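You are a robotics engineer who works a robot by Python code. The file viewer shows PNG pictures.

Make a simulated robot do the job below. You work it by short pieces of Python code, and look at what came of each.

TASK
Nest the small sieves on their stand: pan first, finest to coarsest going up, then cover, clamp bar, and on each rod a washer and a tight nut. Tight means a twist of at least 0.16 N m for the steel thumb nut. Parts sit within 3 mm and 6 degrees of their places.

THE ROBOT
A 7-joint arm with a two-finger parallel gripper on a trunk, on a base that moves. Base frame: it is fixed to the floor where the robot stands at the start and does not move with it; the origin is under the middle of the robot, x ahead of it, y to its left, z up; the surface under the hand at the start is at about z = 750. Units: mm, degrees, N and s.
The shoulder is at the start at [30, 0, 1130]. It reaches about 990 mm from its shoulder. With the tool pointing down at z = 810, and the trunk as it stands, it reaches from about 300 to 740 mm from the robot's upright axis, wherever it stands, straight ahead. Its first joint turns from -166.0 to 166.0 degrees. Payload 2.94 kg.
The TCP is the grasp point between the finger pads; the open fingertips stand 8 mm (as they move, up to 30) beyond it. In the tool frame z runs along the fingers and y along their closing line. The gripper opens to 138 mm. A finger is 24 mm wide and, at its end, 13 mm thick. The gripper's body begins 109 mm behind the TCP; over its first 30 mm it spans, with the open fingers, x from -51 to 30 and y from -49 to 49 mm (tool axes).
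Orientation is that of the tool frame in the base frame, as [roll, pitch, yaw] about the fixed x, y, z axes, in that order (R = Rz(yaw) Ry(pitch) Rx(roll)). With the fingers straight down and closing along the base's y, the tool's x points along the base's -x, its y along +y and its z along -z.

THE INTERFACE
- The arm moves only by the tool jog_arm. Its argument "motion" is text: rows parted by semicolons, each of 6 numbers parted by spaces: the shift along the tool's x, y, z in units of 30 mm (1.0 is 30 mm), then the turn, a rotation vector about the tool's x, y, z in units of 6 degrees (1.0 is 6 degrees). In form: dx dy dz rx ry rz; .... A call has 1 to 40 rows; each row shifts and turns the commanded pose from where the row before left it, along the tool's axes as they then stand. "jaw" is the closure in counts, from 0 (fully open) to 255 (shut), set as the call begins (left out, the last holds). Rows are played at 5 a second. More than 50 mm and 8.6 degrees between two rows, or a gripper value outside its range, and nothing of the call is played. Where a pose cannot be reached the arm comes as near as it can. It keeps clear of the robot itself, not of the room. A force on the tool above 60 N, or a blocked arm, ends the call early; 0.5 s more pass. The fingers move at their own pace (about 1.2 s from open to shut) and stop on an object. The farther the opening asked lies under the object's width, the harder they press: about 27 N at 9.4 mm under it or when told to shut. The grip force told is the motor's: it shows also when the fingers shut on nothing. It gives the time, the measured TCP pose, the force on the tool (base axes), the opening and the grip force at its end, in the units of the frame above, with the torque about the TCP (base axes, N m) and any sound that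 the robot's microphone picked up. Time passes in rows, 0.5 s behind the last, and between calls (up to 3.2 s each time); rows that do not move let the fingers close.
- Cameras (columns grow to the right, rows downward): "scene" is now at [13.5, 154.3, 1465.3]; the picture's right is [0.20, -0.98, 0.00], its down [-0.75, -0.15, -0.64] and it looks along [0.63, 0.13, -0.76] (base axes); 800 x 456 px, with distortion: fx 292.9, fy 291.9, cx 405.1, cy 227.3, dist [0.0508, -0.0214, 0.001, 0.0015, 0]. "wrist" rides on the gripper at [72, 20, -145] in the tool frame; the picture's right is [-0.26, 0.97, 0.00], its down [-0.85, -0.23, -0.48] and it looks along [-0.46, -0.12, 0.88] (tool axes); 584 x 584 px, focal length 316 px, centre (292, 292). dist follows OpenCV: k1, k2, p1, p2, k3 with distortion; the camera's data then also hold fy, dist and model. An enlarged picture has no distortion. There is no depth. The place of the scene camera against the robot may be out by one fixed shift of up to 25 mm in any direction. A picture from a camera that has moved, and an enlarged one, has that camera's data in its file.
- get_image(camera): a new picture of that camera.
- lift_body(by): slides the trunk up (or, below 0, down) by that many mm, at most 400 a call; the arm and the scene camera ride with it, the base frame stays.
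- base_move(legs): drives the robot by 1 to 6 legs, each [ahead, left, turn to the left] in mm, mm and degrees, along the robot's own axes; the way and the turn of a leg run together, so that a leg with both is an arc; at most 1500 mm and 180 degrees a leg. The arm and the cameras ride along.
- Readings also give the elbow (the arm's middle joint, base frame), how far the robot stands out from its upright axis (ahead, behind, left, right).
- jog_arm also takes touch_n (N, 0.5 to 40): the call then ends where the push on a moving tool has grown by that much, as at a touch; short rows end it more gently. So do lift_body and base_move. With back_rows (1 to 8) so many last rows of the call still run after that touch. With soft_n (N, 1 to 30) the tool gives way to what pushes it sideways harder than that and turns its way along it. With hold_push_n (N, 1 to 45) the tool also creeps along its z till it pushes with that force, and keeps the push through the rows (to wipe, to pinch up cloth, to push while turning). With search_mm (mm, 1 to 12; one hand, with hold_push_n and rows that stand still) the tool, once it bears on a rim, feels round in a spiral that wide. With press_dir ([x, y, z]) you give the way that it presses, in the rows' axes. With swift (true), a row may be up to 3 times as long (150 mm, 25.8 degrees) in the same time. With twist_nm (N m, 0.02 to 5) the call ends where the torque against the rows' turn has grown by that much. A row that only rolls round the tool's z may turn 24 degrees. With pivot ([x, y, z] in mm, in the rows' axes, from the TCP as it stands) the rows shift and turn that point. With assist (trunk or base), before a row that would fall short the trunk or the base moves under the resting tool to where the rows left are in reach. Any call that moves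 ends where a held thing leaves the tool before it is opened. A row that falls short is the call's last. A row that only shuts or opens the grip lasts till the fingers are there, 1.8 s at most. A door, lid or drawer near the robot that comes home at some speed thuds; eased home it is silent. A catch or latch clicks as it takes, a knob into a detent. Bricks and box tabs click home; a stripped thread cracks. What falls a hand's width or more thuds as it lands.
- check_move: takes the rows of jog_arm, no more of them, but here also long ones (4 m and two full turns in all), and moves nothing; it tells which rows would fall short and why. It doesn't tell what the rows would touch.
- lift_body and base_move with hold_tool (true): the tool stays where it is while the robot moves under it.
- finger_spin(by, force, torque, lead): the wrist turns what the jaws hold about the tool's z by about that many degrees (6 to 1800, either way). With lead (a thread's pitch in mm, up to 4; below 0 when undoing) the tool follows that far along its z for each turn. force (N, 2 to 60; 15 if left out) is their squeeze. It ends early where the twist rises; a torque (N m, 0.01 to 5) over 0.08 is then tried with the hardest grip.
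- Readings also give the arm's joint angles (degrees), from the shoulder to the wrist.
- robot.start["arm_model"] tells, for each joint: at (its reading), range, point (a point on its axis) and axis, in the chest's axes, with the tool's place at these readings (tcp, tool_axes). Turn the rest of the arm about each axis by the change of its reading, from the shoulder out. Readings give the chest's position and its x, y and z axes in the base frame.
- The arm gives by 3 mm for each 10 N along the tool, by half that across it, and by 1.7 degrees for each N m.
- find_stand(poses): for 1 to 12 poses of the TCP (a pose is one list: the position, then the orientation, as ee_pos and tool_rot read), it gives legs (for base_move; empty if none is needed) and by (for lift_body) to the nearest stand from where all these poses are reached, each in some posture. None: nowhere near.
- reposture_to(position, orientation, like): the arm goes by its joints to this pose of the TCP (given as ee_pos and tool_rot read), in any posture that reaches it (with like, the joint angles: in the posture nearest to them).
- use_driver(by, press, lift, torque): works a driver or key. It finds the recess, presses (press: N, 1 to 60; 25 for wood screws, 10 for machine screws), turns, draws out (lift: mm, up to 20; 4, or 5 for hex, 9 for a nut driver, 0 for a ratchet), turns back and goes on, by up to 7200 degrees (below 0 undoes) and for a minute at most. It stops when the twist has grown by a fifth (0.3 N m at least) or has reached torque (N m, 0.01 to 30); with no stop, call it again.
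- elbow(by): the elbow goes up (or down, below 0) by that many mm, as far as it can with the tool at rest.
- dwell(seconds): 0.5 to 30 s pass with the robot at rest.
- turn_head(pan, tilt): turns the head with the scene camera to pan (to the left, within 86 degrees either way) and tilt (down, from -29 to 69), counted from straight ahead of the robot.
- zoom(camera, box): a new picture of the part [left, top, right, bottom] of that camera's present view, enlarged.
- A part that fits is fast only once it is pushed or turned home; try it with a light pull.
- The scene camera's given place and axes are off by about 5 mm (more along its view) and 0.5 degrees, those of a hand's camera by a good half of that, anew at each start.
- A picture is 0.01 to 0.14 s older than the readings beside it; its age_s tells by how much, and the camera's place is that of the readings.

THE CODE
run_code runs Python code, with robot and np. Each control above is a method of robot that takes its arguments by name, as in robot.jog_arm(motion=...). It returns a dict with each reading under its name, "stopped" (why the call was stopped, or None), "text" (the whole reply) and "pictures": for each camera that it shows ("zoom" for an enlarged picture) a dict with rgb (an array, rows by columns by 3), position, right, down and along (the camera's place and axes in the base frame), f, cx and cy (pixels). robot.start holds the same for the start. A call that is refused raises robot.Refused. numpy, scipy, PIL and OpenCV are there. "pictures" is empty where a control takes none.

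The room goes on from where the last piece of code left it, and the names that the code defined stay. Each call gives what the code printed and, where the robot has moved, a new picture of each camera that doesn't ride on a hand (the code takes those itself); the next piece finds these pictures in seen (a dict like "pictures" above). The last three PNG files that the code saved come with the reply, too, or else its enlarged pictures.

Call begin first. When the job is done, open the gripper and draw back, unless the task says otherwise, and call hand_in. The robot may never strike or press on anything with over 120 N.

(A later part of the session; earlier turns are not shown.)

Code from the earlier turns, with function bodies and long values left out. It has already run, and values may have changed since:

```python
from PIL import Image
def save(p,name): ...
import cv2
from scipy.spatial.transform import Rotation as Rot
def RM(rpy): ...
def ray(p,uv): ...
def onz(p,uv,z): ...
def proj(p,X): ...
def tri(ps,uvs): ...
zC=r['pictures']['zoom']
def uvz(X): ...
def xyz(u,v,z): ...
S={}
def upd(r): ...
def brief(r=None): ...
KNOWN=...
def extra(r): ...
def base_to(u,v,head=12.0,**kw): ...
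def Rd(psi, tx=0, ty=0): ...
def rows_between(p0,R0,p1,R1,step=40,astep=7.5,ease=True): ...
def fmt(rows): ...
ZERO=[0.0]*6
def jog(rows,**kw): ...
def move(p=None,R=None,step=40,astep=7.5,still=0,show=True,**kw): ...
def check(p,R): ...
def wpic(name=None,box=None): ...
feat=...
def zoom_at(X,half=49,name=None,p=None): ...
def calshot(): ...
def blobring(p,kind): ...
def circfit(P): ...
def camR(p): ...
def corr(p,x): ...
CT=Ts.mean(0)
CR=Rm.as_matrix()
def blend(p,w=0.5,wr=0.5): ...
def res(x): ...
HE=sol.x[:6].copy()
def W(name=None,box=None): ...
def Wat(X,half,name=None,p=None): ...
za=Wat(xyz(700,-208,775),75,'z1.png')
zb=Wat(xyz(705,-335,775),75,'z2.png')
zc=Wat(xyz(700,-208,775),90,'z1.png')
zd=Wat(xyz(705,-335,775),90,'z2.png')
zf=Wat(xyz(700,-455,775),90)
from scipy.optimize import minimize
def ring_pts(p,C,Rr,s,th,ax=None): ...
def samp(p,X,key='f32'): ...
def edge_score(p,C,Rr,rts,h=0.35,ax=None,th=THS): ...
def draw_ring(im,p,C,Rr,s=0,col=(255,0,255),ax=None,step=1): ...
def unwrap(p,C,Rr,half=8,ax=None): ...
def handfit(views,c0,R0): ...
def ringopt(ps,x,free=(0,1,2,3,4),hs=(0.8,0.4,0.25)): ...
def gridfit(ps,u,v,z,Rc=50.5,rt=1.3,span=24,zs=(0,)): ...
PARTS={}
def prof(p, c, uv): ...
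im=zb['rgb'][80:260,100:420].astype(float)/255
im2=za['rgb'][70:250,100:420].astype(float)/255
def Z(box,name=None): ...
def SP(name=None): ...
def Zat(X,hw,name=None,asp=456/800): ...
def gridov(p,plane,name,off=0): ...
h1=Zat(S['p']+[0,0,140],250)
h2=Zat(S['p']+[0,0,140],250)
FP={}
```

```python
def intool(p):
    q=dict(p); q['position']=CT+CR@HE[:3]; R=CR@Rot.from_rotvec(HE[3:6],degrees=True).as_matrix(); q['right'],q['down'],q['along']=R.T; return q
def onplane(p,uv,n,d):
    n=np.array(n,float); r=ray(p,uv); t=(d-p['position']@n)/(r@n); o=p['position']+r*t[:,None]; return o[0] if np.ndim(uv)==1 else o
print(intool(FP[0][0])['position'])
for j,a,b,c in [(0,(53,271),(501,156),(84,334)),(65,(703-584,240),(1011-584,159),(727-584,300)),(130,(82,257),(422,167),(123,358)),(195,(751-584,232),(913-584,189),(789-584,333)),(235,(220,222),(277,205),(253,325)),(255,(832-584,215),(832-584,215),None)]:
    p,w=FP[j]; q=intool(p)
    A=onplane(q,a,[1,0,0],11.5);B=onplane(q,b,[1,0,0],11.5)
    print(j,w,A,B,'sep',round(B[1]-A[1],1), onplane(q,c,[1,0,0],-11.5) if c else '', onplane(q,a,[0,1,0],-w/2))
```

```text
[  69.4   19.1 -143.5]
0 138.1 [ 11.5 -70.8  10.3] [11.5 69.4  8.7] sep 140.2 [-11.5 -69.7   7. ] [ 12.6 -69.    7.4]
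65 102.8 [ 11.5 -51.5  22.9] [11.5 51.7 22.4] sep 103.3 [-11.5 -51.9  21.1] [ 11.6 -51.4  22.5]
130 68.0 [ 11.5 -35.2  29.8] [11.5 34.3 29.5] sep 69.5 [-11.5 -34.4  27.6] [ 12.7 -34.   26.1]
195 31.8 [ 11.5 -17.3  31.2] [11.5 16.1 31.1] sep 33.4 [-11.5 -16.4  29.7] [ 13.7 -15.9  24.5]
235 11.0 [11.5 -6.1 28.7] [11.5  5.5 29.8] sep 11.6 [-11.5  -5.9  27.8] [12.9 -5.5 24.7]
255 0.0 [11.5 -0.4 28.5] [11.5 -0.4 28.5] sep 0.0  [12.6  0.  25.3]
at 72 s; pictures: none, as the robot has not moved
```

```python
def tipz(w): return float(np.interp(w,[0,11,32,50,68,85,103,120,138],[27.7,28.7,30,29.8,28.5,25.8,21.6,16,8.3]))
def jawfor(w): return int(round(np.clip(255*(1-w/138.0),0,255)))
move(xyz(450,-330,1000),Rd(0),jaw=0)
base_to(0,280); brief()
upd(robot.turn_head(pan=70,tilt=65))
sF=SP('a.png')
```

```text
t 74.0 uvz [ 451.6 -329.3 1000.4] rot [179.9, 0.1, -168.2] F [ 0.2 -1.1  0.1] T [0.03, -0.01, 0.02] w 137.6 g 0.0 J [-8.3, 15.7, -5.9, 113.8, 2.2, 50.5, 1.0]  joints allow a turn about the tool's z of: [220.0, -230.0]
   err [1.6 0.7 0.4] [ 0.1 -0.1 -0.2]
base [ -3.4 272.8] 11.4 None 
t 79.8 uvz [450.3 291.9 999.1] rot [180.0, 0.0, -168.4] F [-0.2 -0.1 -1. ] T [0.01, -0.01, -0.03] w 137.6 g 0.1 J [-8.4, 15.7, -5.9, 113.8, 2.1, 50.5, 1.2]
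at 81 s; pictures: scene, a.png
```

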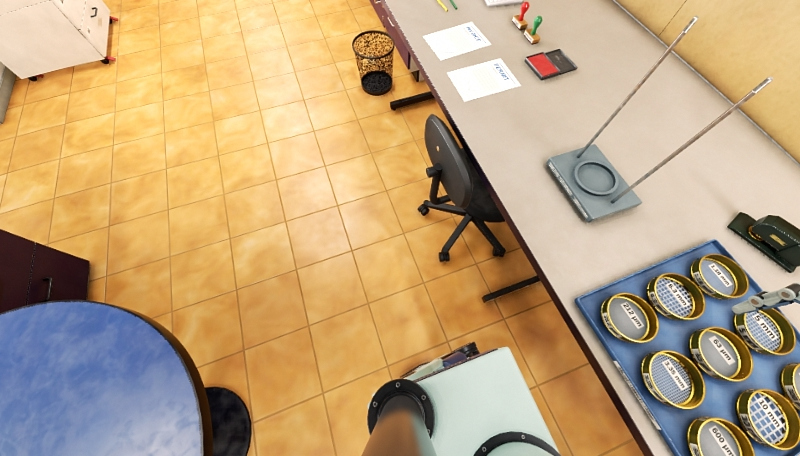

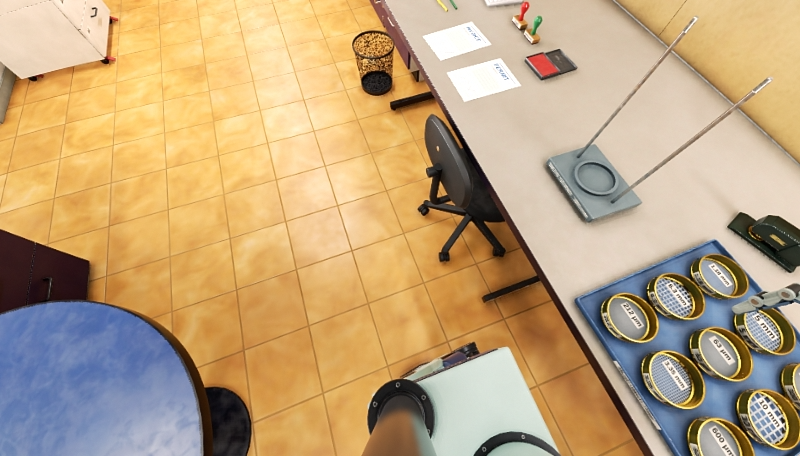

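```python
zC2=Z([380,100,560,280],'z1.png')
print(uvz(tri([zC,sF],[(241,119),(437,148)])), uvz(tri([zC,sF],[(244,177),(430,172)])))
for z in (650,700,750,800):
    print(z,uvz(onz(zC,(340,222),z)),uvz(onz(sF,(463,209),z)))
print(uvz(onz(sF,(508,347),1000)),uvz(onz(sF,(400,380),1100)),uvz(onz(sF,(474,343),300)))
print(S['r']['text'])
```

```text
[ 275.7 1053.9  666.3] [ 235.4 1008.6  607.8]
650 [270.8 808.4 650. ] [262.6 818.9 650. ]
700 [255.8 772.6 700. ] [242.6 797.4 700. ]
750 [240.8 736.7 750. ] [222.5 775.8 750. ]
800 [225.9 700.9 800. ] [202.5 754.2 800. ]
[  86.2  448.7 1000. ] [ -65.   465.8 1100. ] [202.  457.3 300. ]
t: 81.5
ee_pos: [380.0, 378.8, 999.0]
tool_rot: [180.0, 0.0, -168.4]
ft_force: [-0.5, -0.1, -0.2]
torque: [0.0, -0.03, 0.0]
gripper_width: 137.6
grip_force: 0.0
joint angles: [-8.4, 15.7, -5.9, 113.8, 2.1, 50.5, 1.2]
elbow: [93.2, 313.7, 1467.8]
trunk travel left (down, up): [-350.0, 104.0]
robot x, y, heading: [-60.0, 266.0, 11.4]
stands out: [502.0, 283.0, 283.0, 283.0]
chest position: [-58.9, 267.5, 1130.1]
chest axes: [[0.9803, 0.1973, 0.0], [-0.1973, 0.9803, 0.0], [0.0, 0.0, 1.0]]
head pan, tilt: [70.1, 65.0]
at 81 s; pictures: z1.png
```

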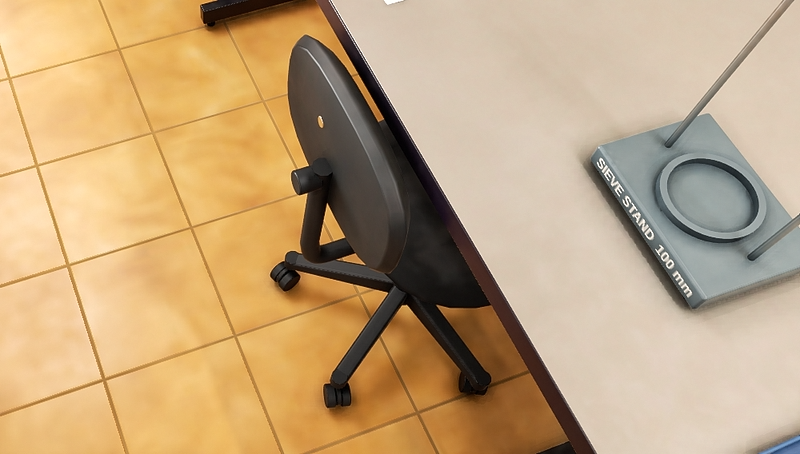

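```python
upd(robot.turn_head(pan=15,tilt=50))
move(xyz(540,275,1000),Rd(0,0,10),still=2)
b1=W('w.png'); bz=Wat(xyz(570,275,780),170,'z1.png')
move(xyz(640,275,960),Rd(0,0,0),still=2)
b2=W(); bz2=Wat(xyz(640,275,780),200,'z2.png')
```

```text
t 84.5 uvz [ 539.7  276.5 1000.8] rot [179.9, -9.9, -168.0] F [-0.2 -1.  -0.7] T [0.06, 0.02, 0.0] w 137.6 g 0.1 J [-4.6, 35.2, -5.7, 83.4, 3.4, 71.6, -2.3]  mean force: [0.56, -0.04, 0.51] | joints allow a turn about the tool's z of: [210.0, -210.0]
   err [-0.3  1.5  0.8] [ 0.1 -0.1 -0. ]
t 85.8 uvz [638.7 273.  960.1] rot [180.0, -0.2, -168.0] F [ 0.2 -0.2  0.1] T [0.0, 0.0, 0.0] w 137.6 g 0.1 J [-3.6, 46.1, -5.1, 70.1, 4.2, 64.2, -2.4]  mean force: [0.05, -0.13, -0.37] | joints allow a turn about the tool's z of: [200.0, -190.0]
   err [-1.3 -2.   0.1] [-0.   0.2 -0. ]
at 86 s; pictures: scene, w.png, z1.png, z2.png
```

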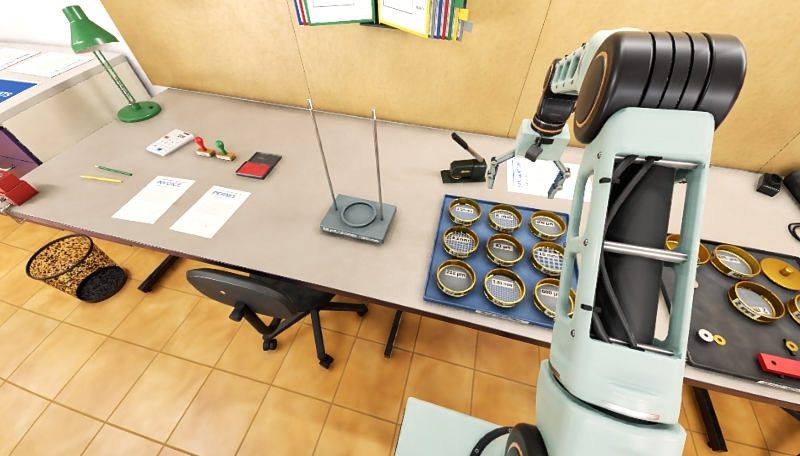

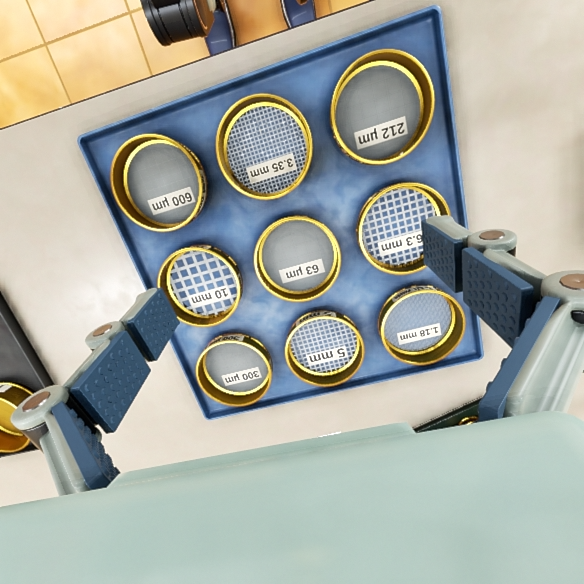

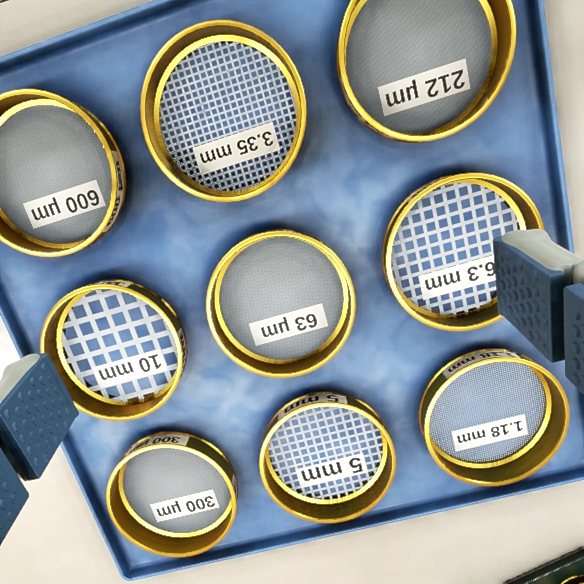

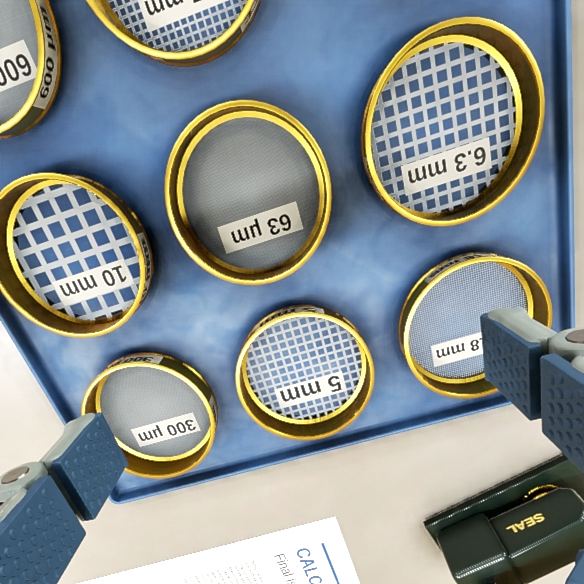

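```python
for n,uv in {'212':(382,106),'3.35':(264,146),'600':(158,181),'6.3':(405,227),'63':(297,258),'10':(199,286),'1.18':(422,326),'5':(324,350),'300':(233,371)}.items():
    c=uvz(onz(b1,uv,784)); g=gridfit([b1,b2],c[0],c[1],784,span=6)
    x,sc=ringopt([b1,b2],[*g,50.35,1.3],hs=(1.5,0.9,0.6),free=(0,1,2)); print(n,x.round(2).tolist(),round(sc,1)); PARTS[n]=x
move(xyz(430,330,1000),Rd(0),show=False)
base_to(5,480); brief()
print(check(xyz(470,740,900),Rd(0)))
```

```text
212 [446.26, 388.14, 785.55, 50.35, 1.3] 5.1
3.35 [449.42, 261.09, 786.49, 50.35, 1.3] 6.4
600 [452.08, 133.21, 784.91, 50.35, 1.3] 7.1
6.3 [573.28, 391.14, 785.22, 50.35, 1.3] 8.8
63 [576.19, 263.75, 784.93, 50.35, 1.3] 9.2
10 [579.15, 138.39, 787.73, 50.35, 1.3] 8.0
1.18 [701.44, 394.44, 784.52, 50.35, 1.3] 7.6
5 [704.41, 266.57, 784.58, 50.35, 1.3] 8.0
300 [707.55, 138.93, 784.62, 50.35, 1.3] 7.4
base [  4.8 479.1] 11.4 None 
t 90.3 uvz [439.6 540.1 999.1] rot [-179.8, 0.0, -168.1] F [0.5 0.3 0.7] T [0.05, 0.02, 0.0] w 137.6 g 0.0 J [-12.9, 13.7, -4.5, 116.7, 1.2, 49.7, 7.2]  
every row is in reach
at 90 s; pictures: scene
```

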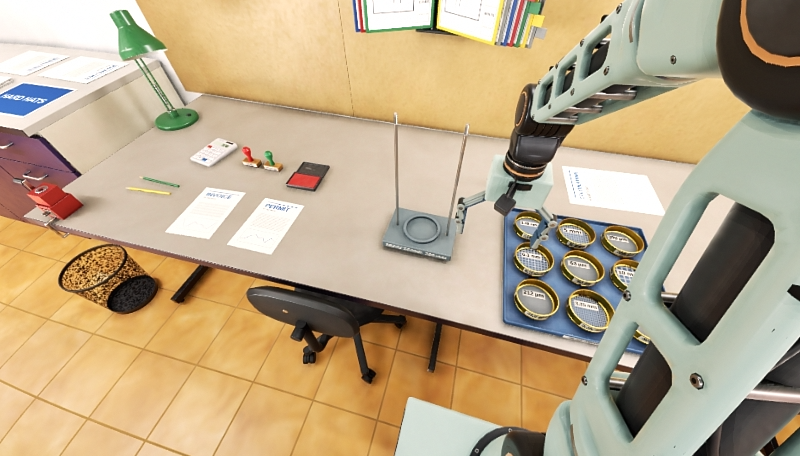

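```python
move(xyz(460,730,900),Rd(0),still=2)
t1=W('w.png'); t1z=Wat(xyz(598,730,775),100,'z1.png')
move(xyz(470,730,1230),Rd(0),still=2)
t2=W('w2.png')
```

```text
t 92.5 uvz [458.1 730.7 901.3] rot [-179.7, 0.0, -168.1] F [0.2 0.3 0. ] T [-0.02, -0.01, -0.01] w 137.6 g 0.0 J [-31.1, 34.1, 0.1, 103.5, -0.3, 42.5, 30.8]  mean force: [0.02, 1.07, -0.24] | joints allow a turn about the tool's z of: [190.0, -250.0]
   err [-1.9  0.7  1.3] [-0.3  0.  -0.1]
t 95.1 uvz [ 470.4  727.8 1230.1] rot [179.5, 0.1, -168.0] F [-0.2  0.8 -0.7] T [-0.01, 0.02, -0.01] w 137.6 g 0.1 J [-29.5, 18.8, 0.6, 69.9, 0.2, 90.9, 29.5]  mean force: [0.09, -0.6, 0.4] | joints allow a turn about the tool's z of: [150.0, -210.0]
   err [ 0.4 -2.2  0.1] [ 0.5 -0.1  0. ]
at 95 s; pictures: scene, w.png, z1.png, w2.png
```

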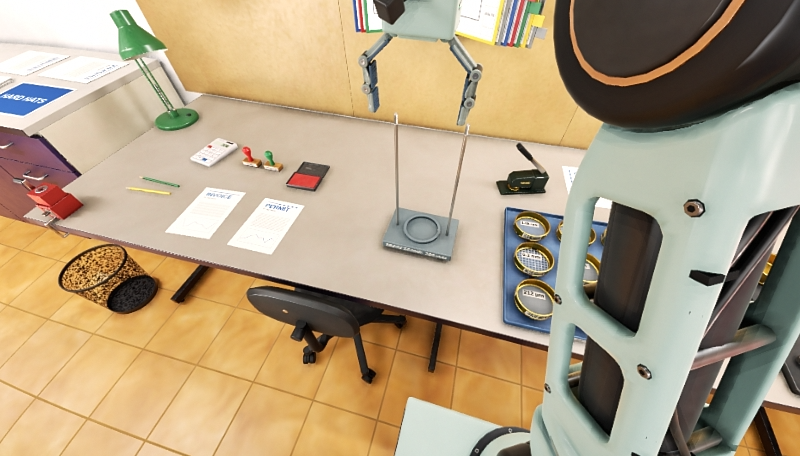

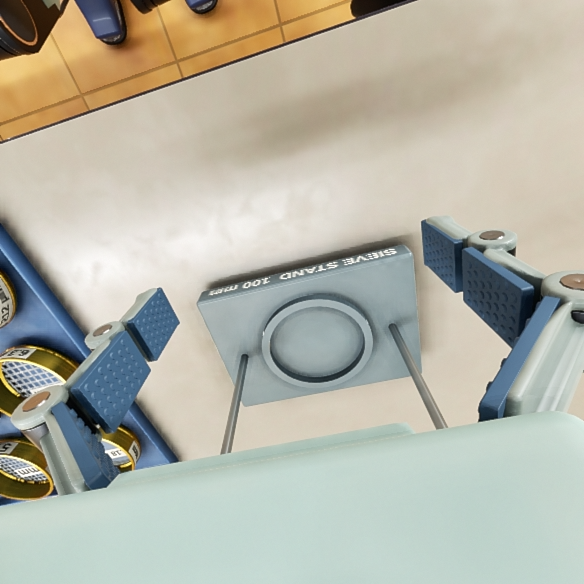

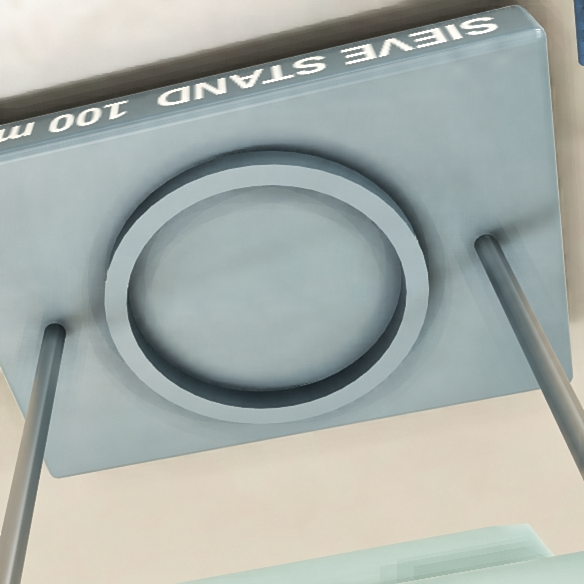

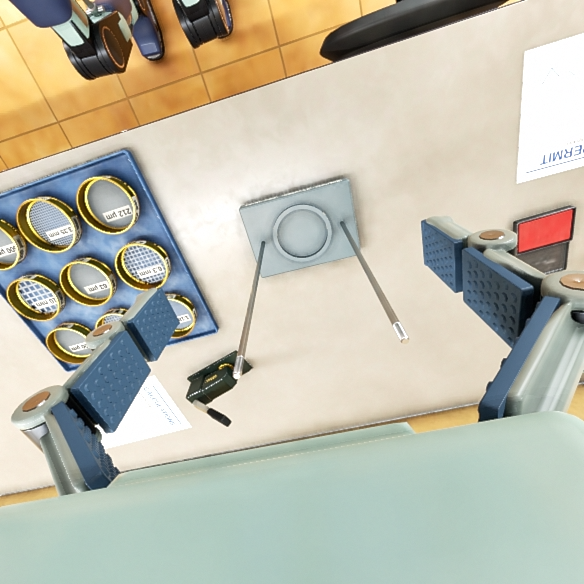

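```python
t2a=W(box=[352,285,450,383]); t2b=W(box=[190,320,288,418]); t2c=W(box=[230,160,380,310])
move(xyz(600,730,1230),Rd(0),still=2)
t3=W('w.png')
La=tri([t2,t3],[(405,340),proj(t3,onz(t2,(405,340),1135))]); 
t3a=Wat(onz(t2,(405,340),1135),49); t3b=Wat(onz(t2,(237,377),1135),49); t3c=Wat(xyz(598,730,775),75)
Image.fromarray(np.hstack([t2a['rgb'],t2b['rgb']])).save('a.png'); Image.fromarray(np.hstack([t3a['rgb'],t3b['rgb']])).save('b.png')
```

```text
t 96.6 uvz [ 593.2  729.1 1228.2] rot [-180.0, 0.0, -168.0] F [0.  0.5 0. ] T [-0.01, 0.0, -0.02] w 137.6 g 0.1 J [-24.2, 52.4, 3.4, 12.7, -3.0, 114.9, 24.4]  out of reach, approached as far as the arm can: row 5 (row 5: joint 6 at its end (1 is at the shoulder); short by 7.0 mm and 0.0 degrees) | joints allow a turn about the tool's z of: [150.0, -200.0]
   err [-6.8 -0.9 -1.8] [-0. -0. -0.]
at 97 s; pictures: scene, w.png, a.png, b.png
```

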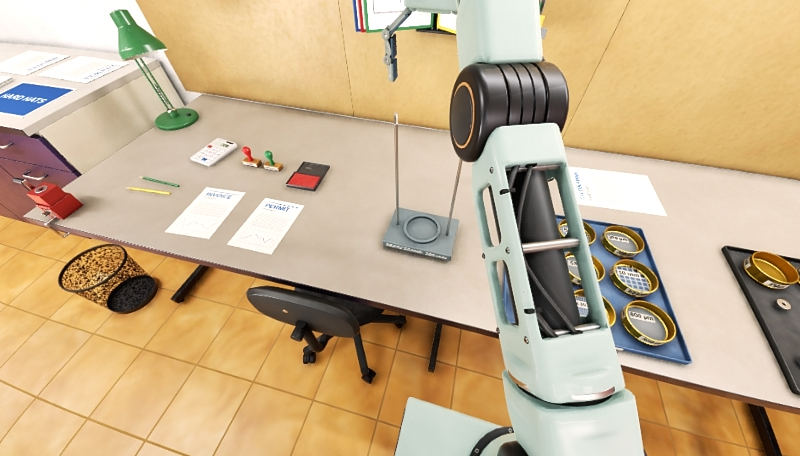

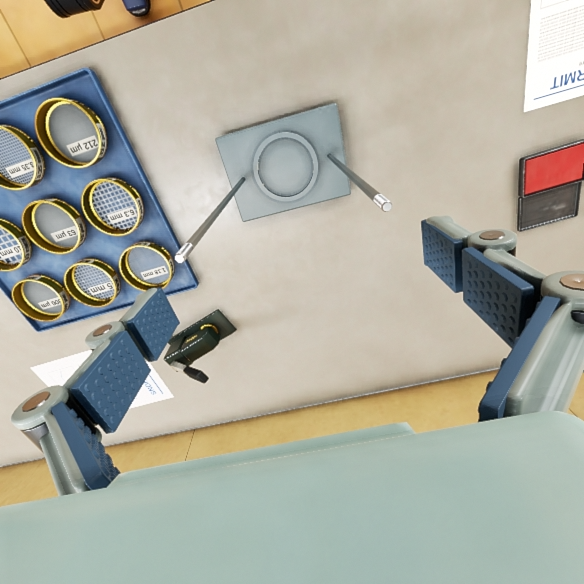

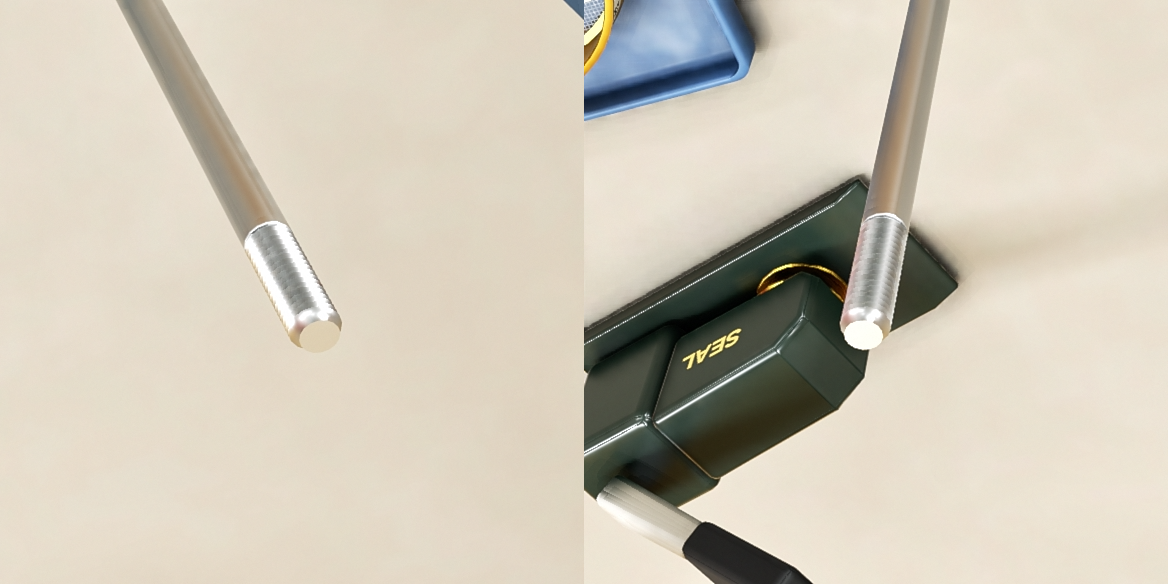

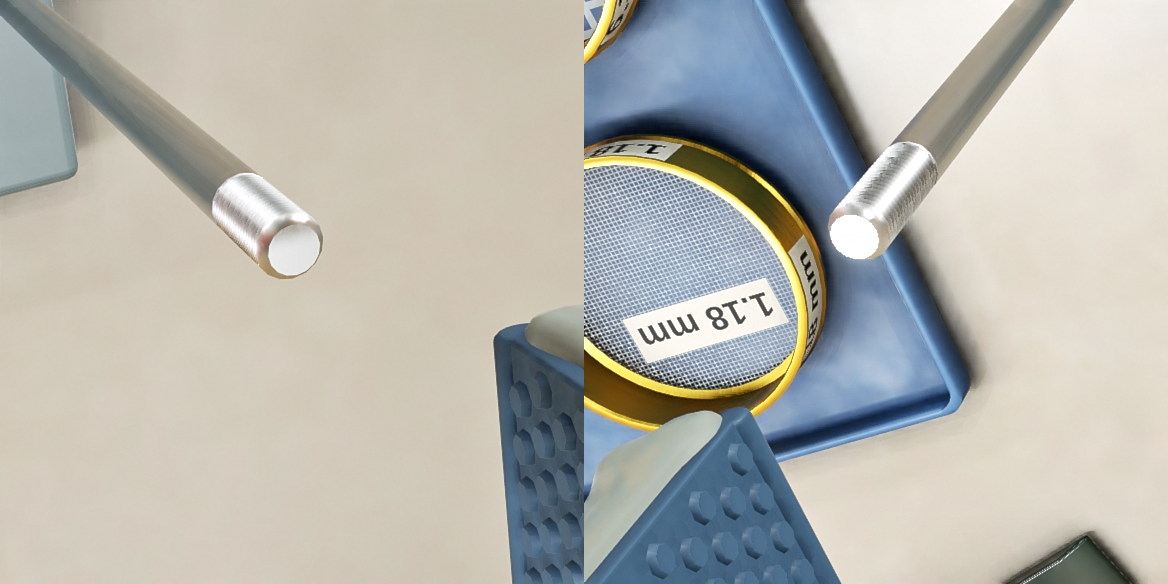

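```python
RL=tri([t2a,t3a],[(320,337),(294,249)]); RR=tri([t2b,t3b],[(863-584,335),(854-584,236)])
print('rodL',uvz(RL),'rodR',uvz(RR),np.linalg.norm(RL-RR),uvz((RL+RR)/2))
print('thread end', [ (z,uvz(onz(t2a,(268,240),z))) for z in (1105,1110,1115,1120,1125)])
# seat ring
o_pts=[(105,303),(429,288),(270,165),(270,423),(150,205),(385,200),(150,385),(385,381)]; i_pts=[(127,298),(406,288),(272,185),(268,408)]
for z in (775,778,781,784):
    c,r_,sd=circfit(onz(t1z,i_pts,z)); c2,r2,sd2=circfit(onz(t1z,o_pts[:4],z)); print(z,uvz([*c,z]),round(r_,2),round(sd,2),round(r2,2))
def flat_score(p,C,Rs,h):
    t=0
    for Rr in Rs: t+=edge_score(p,C,Rr,[0],h)
    return t
def f(y,h,ps): return -sum(flat_score(p,xyz(*y[:3]),y[3:5],h) for p in ps)
c,r_,sd=circfit(onz(t1z,i_pts,778)); y=np.r_[uvz([*c,778]),r_,r_+8]
for h in (2,1,0.6):
    y=minimize(f,y,args=(h,[t1z,t2c,t3c]),method='Nelder-Mead',options=dict(initial_simplex=np.vstack([y,y+np.eye(5)*h]))).x
print(y.round(2).tolist()); SEAT=y
for z in (766,768,770,772): print(z,uvz(onz(t1z,(268,390),z))-y[:3], uvz(onz(t1z,(486,245),z)),uvz(onz(t1z,(55,332),z)))
ims=[]
for p in (t1z,t3c):
    im=p['rgb'].copy(); draw_ring(im,p,xyz(*y[:3]),y[3],step=3); draw_ring(im,p,xyz(*y[:3]),y[4],step=3); ims.append(im)
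Image.fromarray(np.hstack(ims)).save('a.png')
```

```text
rodL [ 592.1  799.9 1149.3] rodR [ 589.1  642.9 1148.8] 156.98113190831737 [ 590.6  721.4 1149. ]
thread end [(1105, array([ 606.7,  803.7, 1105. ])), (1110, array([ 602.8,  802.7, 1110. ])), (1115, array([ 599. ,  801.6, 1115. ])), (1120, array([ 595.1,  800.5, 1120. ])), (1125, array([ 591.3,  799.4, 1125. ]))]
775 [600.8 719.6 775. ] 50.97 0.0 59.02
778 [598.4 719.9 778. ] 50.41 0.0 58.36
781 [596.1 720.3 781. ] 49.84 0.0 57.71
784 [593.7 720.6 784. ] 49.27 0.0 57.05
[590.09, 721.69, 788.61, 48.42, 56.11]
766 [ 59.7 -12.4 -22.6] [602.9 802.1 766. ] [598.9 637.1 766. ]
768 [ 57.9 -12.1 -20.6] [601.4 801.7 768. ] [597.4 637.9 768. ]
770 [ 56.  -11.8 -18.6] [599.8 801.3 770. ] [595.9 638.7 770. ]
772 [ 54.1 -11.5 -16.6] [598.3 801.  772. ] [594.4 639.5 772. ]
at 97 s; pictures: a.png
```

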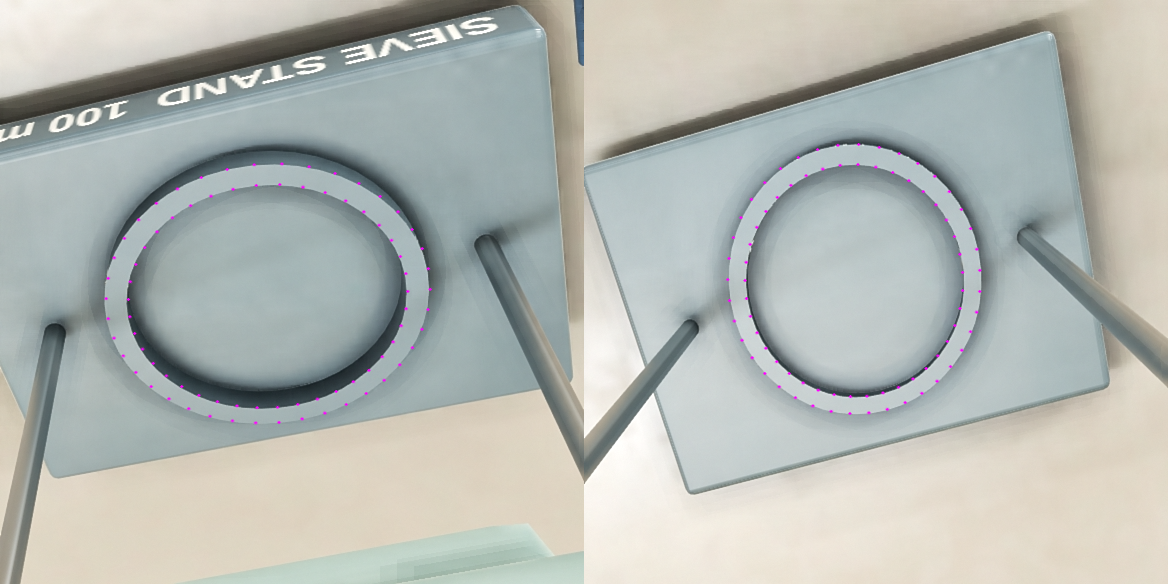

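```python
move(xyz(430,700,1230),Rd(0),show=False)
move(xyz(430,480,950),Rd(0),show=False)
base_to(5,-270)
move(xyz(480,-260,860),Rd(0),still=2)
def meas(k,p=None):
    z=Wat(feat[k],49,p=p); pts=blobring(z,k); cc,rr,sd=circfit(onz(z,pts+0.5,feat[k][2])); return z,np.r_[cc,feat[k][2]],rr,sd
# small-move test: where is the washer in the tool frame?
def rel(k='wA'):
    z,X,rr,sd=meas(k); t=intool(z); pts=blobring(z,k)
    cc,r2,_=circfit(onz(t,pts+0.5,860-feat[k][2])); return np.r_[cc,r2],uvz(X-feat[k])
a0,e=rel(); print(a0.round(2).tolist(),e)
for d in [(0,0),(0.3,0),(0.3,0),(0.3,0),(-0.3,0),(-0.6,0),(0,0.3),(0,0.3),(0,-0.6),(5,5),(-5,-5),(40,0),(-40,0)]:
    jog([[d[0]/30,d[1]/30,0,0,0,0],ZERO,ZERO]); a,e=rel(); print(d,(a0-a).round(2).tolist(),e,uvz(S['p']),S['r']['tool_rot'])
save(W(),'w.png')
```

```text
base [   6.4 -264.8] 11.4 None 
t 109.5 uvz [ 479.7 -259.9  859.7] rot [180.0, -0.3, -168.0] F [1.1 0.6 0. ] T [0.0, 0.02, -0.04] w 137.6 g 0.0 J [-7.2, 34.1, -6.9, 113.9, 7.2, 32.5, -5.2]  mean force: [0.12, -0.24, -0.65] | joints allow a turn about the tool's z of: [220.0, -220.0]
   err [-0.3  0.1 -0.3] [-0.   0.3 -0. ]
[26.85, 15.67, 11.81] [-1.1  0.8  0. ]
(0, 0) [0.01, 0.19, 0.02] [-1.1  0.8  0. ] [ 479.6 -259.8  860. ] [180.0, -0.2, -168.0]
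(0.3, 0) [0.01, 0.19, 0.01] [-1.   0.7  0. ] [ 479.6 -259.8  860. ] [180.0, -0.2, -168.0]
(0.3, 0) [0.01, 0.18, 0.02] [-1.   0.7  0. ] [ 479.6 -259.8  860. ] [180.0, -0.2, -168.0]
(0.3, 0) [0.5, 0.02, 0.04] [-0.6 -0.1  0. ] [ 478.8 -261.1  859.8] [180.0, -0.2, -168.0]
(-0.3, 0) [0.49, 0.12, 0.02] [-0.7 -0.   0. ] [ 478.7 -260.9  859.8] [180.0, -0.2, -168.0]
(-0.6, 0) [-0.5, 0.36, 0.03] [-0.3  0.5  0. ] [ 480.6 -259.5  861.4] [180.0, -0.2, -168.0]
(0, 0.3) [-0.46, 0.33, 0.03] [-0.3  0.5  0. ] [ 480.5 -259.6  861.4] [180.0, -0.2, -168.0]
(0, 0.3) [-0.21, 1.33, 0.02] [-0.3  0.1  0. ] [ 480.1 -259.5  861. ] [180.0, -0.2, -168.0]
(0, -0.6) [0.52, 0.03, 0.04] [-0.2  0.1  0. ] [ 479.4 -259.8  859.7] [180.0, -0.2, -168.0]
(5, 5) [4.7, 5.0, 0.04] [0.7 0.4 0. ] [ 476.1 -254.8  860.1] [-179.9, -0.1, -168.1]
(-5, -5) [0.26, 0.22, 0.05] [-0.7 -0.3  0. ] [ 479.8 -260.5  861.3] [-179.9, -0.2, -168.1]
(40, 0) [39.62, 0.08, 0.06] [-1.1 -0.5  0. ] [ 439.4 -261.4  860.3] [-179.9, 0.0, -168.1]
(-40, 0) [0.97, -0.59, 0.03] [-0.8  0.5  0. ] [ 478.9 -261.2  860.5] [-180.0, -0.1, -168.0]
at 119 s; pictures: scene, w.png
```

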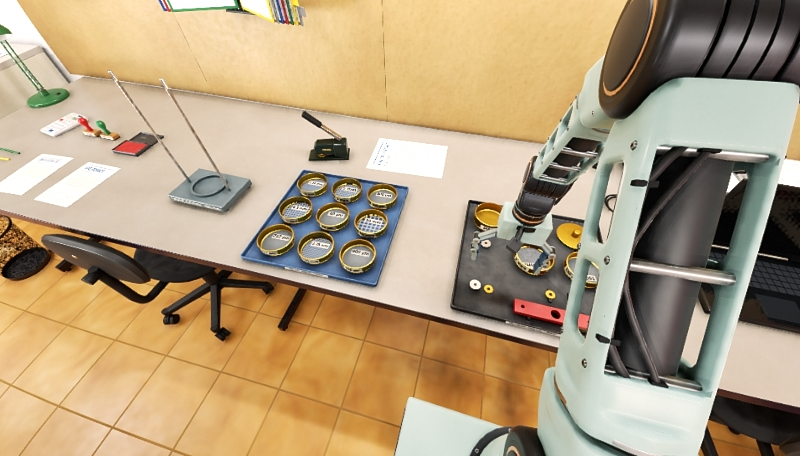

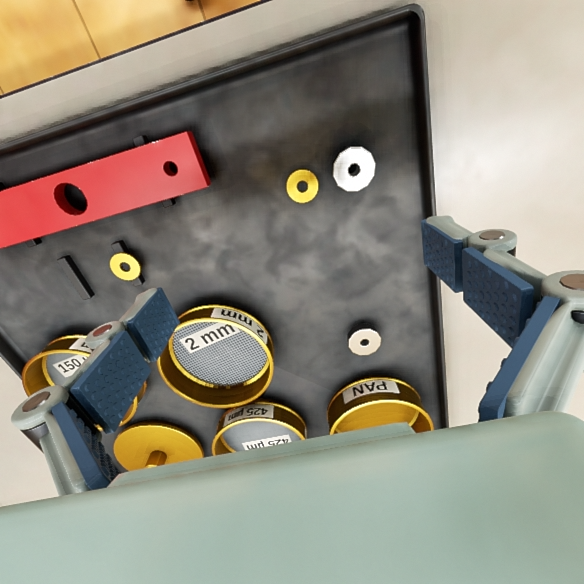

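```python
def slerpR(A,B,f): return A@Rot.from_rotvec(Rot.from_matrix(A.T@B).as_rotvec()*f).as_matrix()
def resync():
    S['cp']=S['p'].copy(); S['cR']=S['R'].copy(); S['n']=1
def upd(r):
    if 'ee_pos' in r:
        S['r']=r; S['p']=np.array(r['ee_pos'],float); S['R']=RM(r['tool_rot']); resync()
    return r
def jog(rows,**kw):
    cp,cR,n=S['cp'].copy(),S['cR'].copy(),S['n']
    r=upd(robot.jog_arm(motion=fmt(rows),**kw))
    special=any(k in kw for k in('soft_n','hold_push_n','pivot','search_mm')) or r['stopped'] or 'out of reach' in r['text']
    if not special:
        for w in rows:
            cp=cp+cR@(np.array(w[:3])*30); cR=cR@Rot.from_rotvec(np.array(w[3:])*6,degrees=True).as_matrix()
        moved=np.abs(np.array(rows)).sum()>0.02
        loaded=np.linalg.norm(r['ft_force'])>4
        if np.linalg.norm(cp-S['p'])<4 or loaded:
            g=max(1/(n+1),0.25) if (moved and not loaded) else 0
            S['cp']=cp+g*(S['p']-cp); S['cR']=slerpR(cR,S['R'],g); S['n']=n+(1 if g else 0)
    return r
def move(p=None,R=None,step=40,astep=7.5,still=0,show=True,**kw):
    p=S['cp'].copy() if p is None else np.array(p,float); R=S['cR'].copy() if R is None else R
    rows=rows_between(S['cp'],S['cR'],p,R,step,astep,ease='touch_n' not in kw)+[ZERO]*still
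    while rows:
        r=jog(rows[:40],**kw); rows=rows[40:]
        if r['stopped']: break
    e=uvz(S['p']-p); ea=np.degrees(Rot.from_matrix(S['R']@R.T).as_rotvec())
    if show or r['stopped'] or 'out of reach' in r['text']: brief(r); print('   err',e,uvz(ea))
    return r
def extra(r): return ' | '.join(l for l in r['text'].split('\n') if not l.startswith(KNOWN+('joints allow',)))
def must(r):
    if r['stopped'] or 'out of reach' in r['text']: raise RuntimeError('unexpected: '+str(r['stopped'])+extra(r))
    return r
resync()
UP=np.array([0,0,1.0])
def fitrim(ps,x0,free=(0,1,2),hs=(1.2,0.7,0.4,0.3)):
    return ringopt(ps,[*x0[:3],50.35,1.3],free=free,hs=hs)
def ringpic(p,x,ax=None):
    im=p['rgb'].copy(); draw_ring(im,p,xyz(*x[:3]),50.35,s=[-1.3,1.3],step=3,ax=ax); return im
def hover(n,psi,zrim):
    x=PARTS[n]
    must(move(xyz(x[0],x[1],zrim+70),Rd(psi),still=2,jaw=jawfor(126),show=False))
    p=Wat(xyz(x[0],x[1],zrim),110)
    g=gridfit([p],x[0],x[1],zrim,span=3)
    y,sc=fitrim([p],g,free=(0,1)); y2,sc2=fitrim([p],y,hs=(0.5,0.3))
    print(n,'was',x[:3],'now',y[:3].round(2).tolist(),round(sc,1),'free z',y2[:3].round(2).tolist(),round(sc2,1))
    return y,p
must(move(xyz(600,-240,870),Rd(20),show=False))
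y,p=hover('pan',45,791.7); Image.fromarray(ringpic(p,y)).save('a.png')
must(move(xyz(y[0],y[1],820),Rd(45),show=False))
move(xyz(y[0],y[1],797),Rd(45),touch_n=4,step=8,still=2)
save(W(),'w.png')
```

```text
pan was [ 703.2 -228.9  791.4] now [702.36, -228.1, 791.7] 10.0 free z [702.31, -228.33, 792.84] 10.7
t 124.0 uvz [ 702.9 -228.   798.2] rot [-179.9, 0.2, -123.0] F [-0.4 -0.3  0.7] T [-0.04, -0.0, 0.0] w 126.6 g 0.0 J [-2.3, 69.8, 4.0, 51.6, -4.3, 58.5, -39.6]  mean force: [-0.04, 0.03, -0.11]
   err [0.5 0.1 1.2] [ 0.1 -0.2 -0. ]
at 124 s; pictures: scene, a.png, w.png
```

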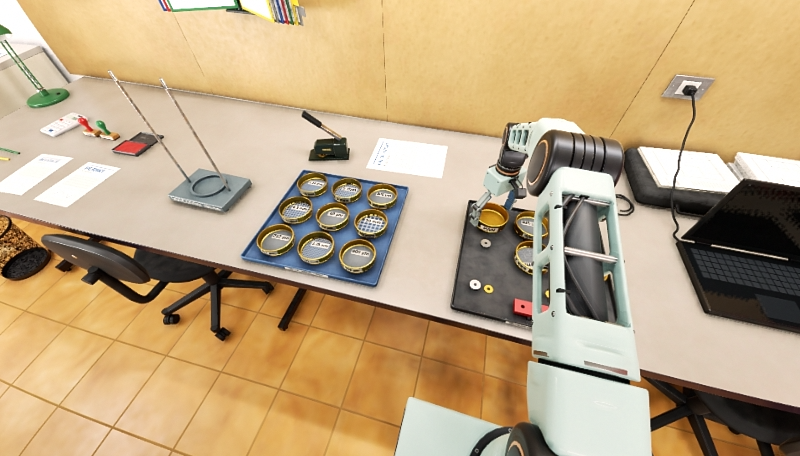

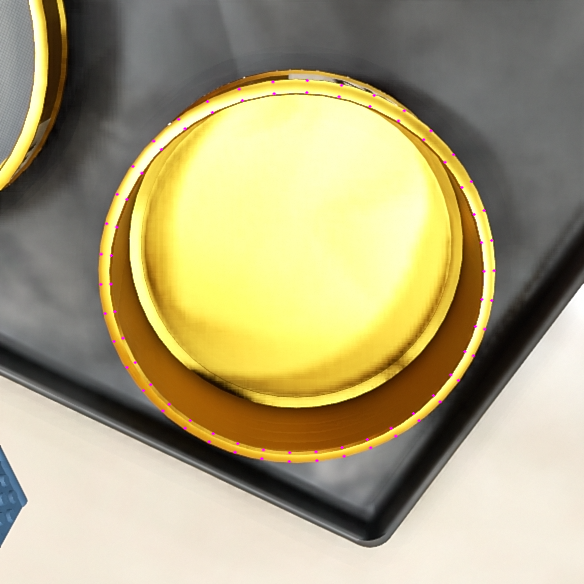

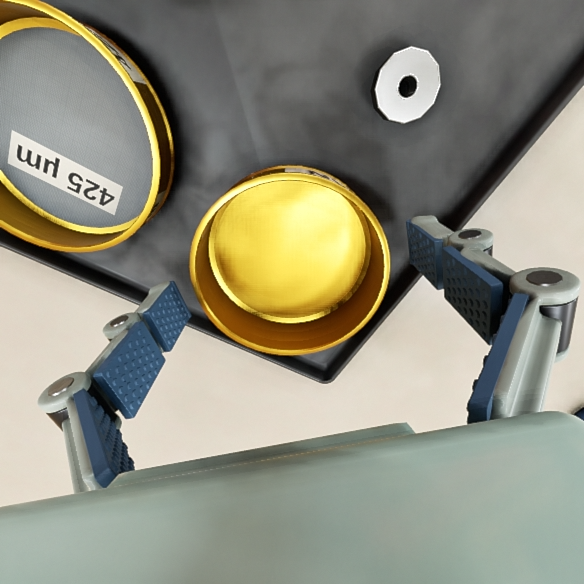

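```python
def inhand(z0=5.0,name=None,x0=(0,0),Rc=50.35):
    p=intool(W(box=[175,150,405,380]))
    def sc(y,h):
        ax=np.array([np.tan(np.radians(y[3])),np.tan(np.radians(y[4])),1.0])
        return -edge_score(p,np.array(y[:3]),Rc,[-1.3,1.3],h,ax=ax)
    best=None
    for dz in (-2,0,2):
        y=np.array([x0[0],x0[1],z0+dz,0,0.])
        for h in (1.2,0.6,0.3):
            s=minimize(sc,y,args=(h,),method='Nelder-Mead',options=dict(initial_simplex=np.vstack([y,y+np.eye(5)*h]),xatol=0.01,fatol=0.002)); y=s.x
        if best is None or s.fun<best[0]: best=(s.fun,y)
    y=best[1]
    ax=np.array([np.tan(np.radians(y[3])),np.tan(np.radians(y[4])),1.0])
    im=p['rgb'].copy(); draw_ring(im,p,y[:3],Rc,s=[-1.3,1.3],step=3,ax=ax)
    if name: Image.fromarray(im).save(name)
    print('in hand',y.round(2).tolist(),round(-best[0],1))
    return y,im
inhand(5)
jog([ZERO]*3,jaw=jawfor(109)); brief()
jog([ZERO]*4,jaw=jawfor(88)); brief()
inhand(5)
must(move(S['cp']+UP*10,step=5,still=3))
must(move(S['cp']+UP*70,still=3))
ih,im=inhand(5,'a.png')
```

```text
in hand [0.73, -0.46, 5.19, 0.87, 1.05] 10.8
t 125.0 uvz [ 703.  -228.   798.2] rot [-179.9, 0.2, -123.0] F [ 0.4  0.  -0.1] T [-0.02, 0.0, 0.0] w 108.6 g 0.1 J [-2.2, 69.8, 4.0, 51.6, -4.3, 58.5, -39.6]  mean force: [0.05, 0.0, 0.2]
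t 126.6 uvz [ 703.  -228.   798.4] rot [-179.9, 0.2, -123.0] F [ 0.2 -0.4  0.9] T [0.0, 0.02, 0.0] w 104.8 g 27.2 J [-2.3, 69.7, 4.0, 51.6, -4.3, 58.5, -39.6]  mean force: [0.13, -0.06, 0.33]
in hand [0.7, -0.2, 5.52, 0.7, 1.1] 10.3
t 127.9 uvz [ 704.3 -226.6  808.9] rot [-179.9, 0.2, -123.0] F [ 0.3  0.  -1.3] T [0.01, -0.0, 0.02] w 104.8 g 26.9 J [-2.3, 68.9, 4.0, 51.6, -4.3, 59.4, -39.6]  mean force: [-0.08, -0.31, -1.6]
   err [1.8 1.5 1.6] [ 0.1 -0.2 -0. ]
t 129.2 uvz [ 703.3 -227.8  876.4] rot [179.8, -0.1, -123.2] F [-0.  -0.2 -1.5] T [0.03, -0.02, 0.02] w 104.8 g 27.2 J [-2.2, 62.8, 4.2, 52.0, -4.2, 65.4, -39.6]  mean force: [0.03, -0.13, -1.61]
   err [ 0.4 -0.1 -1.3] [ 0.   0.3 -0.2]
in hand [0.73, -0.17, 5.41, 1.15, 0.66] 10.3
at 129 s; pictures: scene, a.png
```

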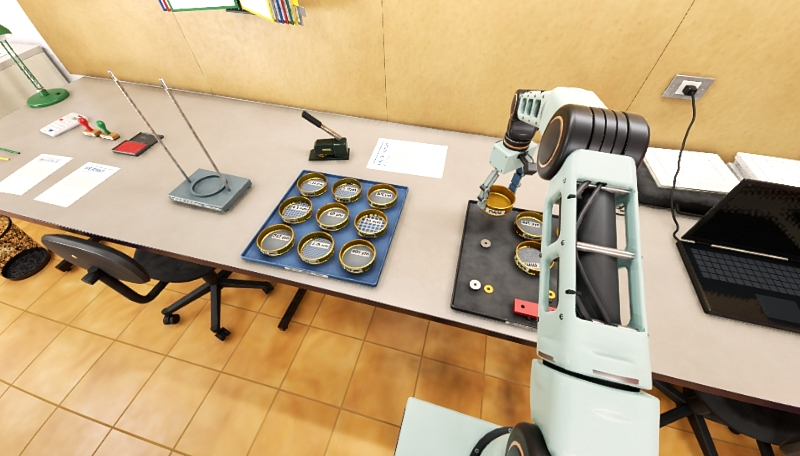

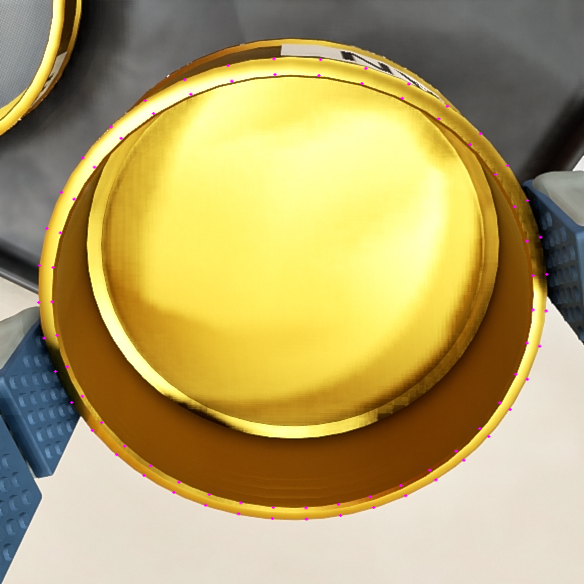

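```python
def base_uv():
    x,y,h=S['r']['robot x, y, heading']; return uvz([x,y,0])[:2]
def carry(u,v,z=900,psi=60):
    bu,bv=base_uv()
    must(move(xyz(bu+430,bv+60,z),Rd(psi),step=30,show=False))
    r=base_to(u,v)
    if r['stopped']: raise RuntimeError(r['stopped'])
carry(10,485)
must(move(xyz(470,722,870),Rd(60),still=2,step=30))
pa=W('w.png'); 
im=pa['rgb'].copy(); draw_ring(im,pa,xyz(*SEAT[:3]),SEAT[4],step=3); Image.fromarray(im).save('w.png')
ih,_=inhand(5)
```

```text
base [ 14.  481.3] 11.0 None 
t 141.1 uvz [469.3 723.3 870.3] rot [179.9, -0.1, -108.1] F [ 1.   0.6 -3. ] T [-0.0, -0.02, -0.01] w 104.8 g 27.3 J [-23.1, 37.8, 9.2, 104.0, -9.0, 39.0, -23.5]  mean force: [0.08, -0.06, -2.2]
   err [-0.7  1.3  0.3] [-0.   0.1 -0.1]
in hand [0.74, -0.16, 5.36, 1.34, 0.57] 9.1
at 141 s; pictures: scene, w.png
```

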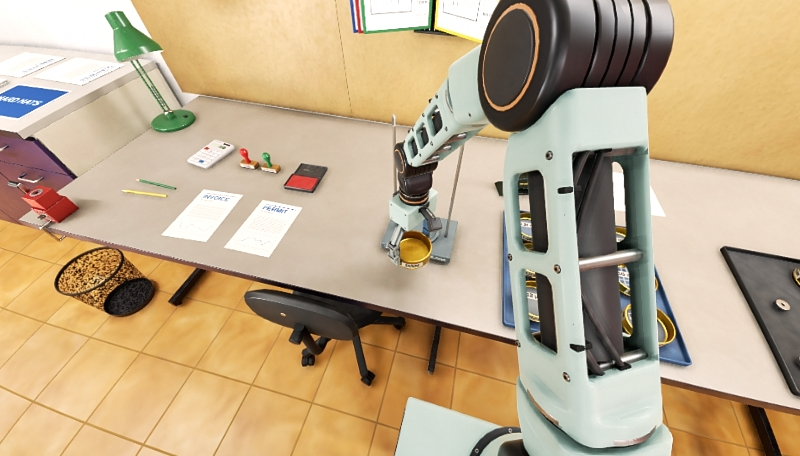

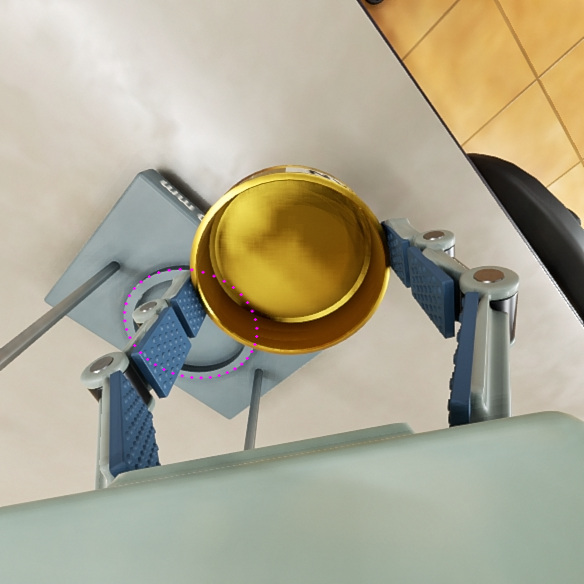

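```python
RP=Rd(60)
def tcp_for(c,z,ih,R=None):
    R=RP if R is None else R
    P=xyz(c[0],c[1],0)-R@np.array([ih[0],ih[1],0]); P[2]=z; return P
must(move(tcp_for(SEAT,860,ih),RP,touch_n=5,step=10,still=1))
must(move(tcp_for(SEAT,843,ih),RP,step=6,still=2))
p=W(box=[150,110,430,390]); im=p['rgb'].copy(); draw_ring(im,p,xyz(*SEAT[:3]),SEAT[4],step=2); Image.fromarray(im).save('w.png')
Zat(xyz(590,722,950),130,'z.png',asp=1.0);
```

```text
t 146.3 uvz [589.3 721.9 859. ] rot [179.9, -0.1, -108.0] F [ 0.6  0.2 -1.6] T [-0.03, 0.01, 0.01] w 104.8 g 27.0 J [-18.9, 52.3, 9.3, 77.2, -9.3, 51.4, -30.5]  
   err [-1.1 -0.6 -1. ] [-0.   0.1 -0. ]
t 147.6 uvz [589.5 722.  842.5] rot [179.9, -0.1, -108.0] F [-0.4 -0.2 -3. ] T [0.03, 0.01, -0.01] w 104.8 g 26.4 J [-19.0, 54.0, 9.0, 76.9, -9.5, 49.9, -30.4]  mean force: [-0.41, -0.31, -2.09]
   err [-0.8 -0.4 -0.5] [-0.   0.1 -0. ]
at 148 s; pictures: scene, w.png, z.png
```

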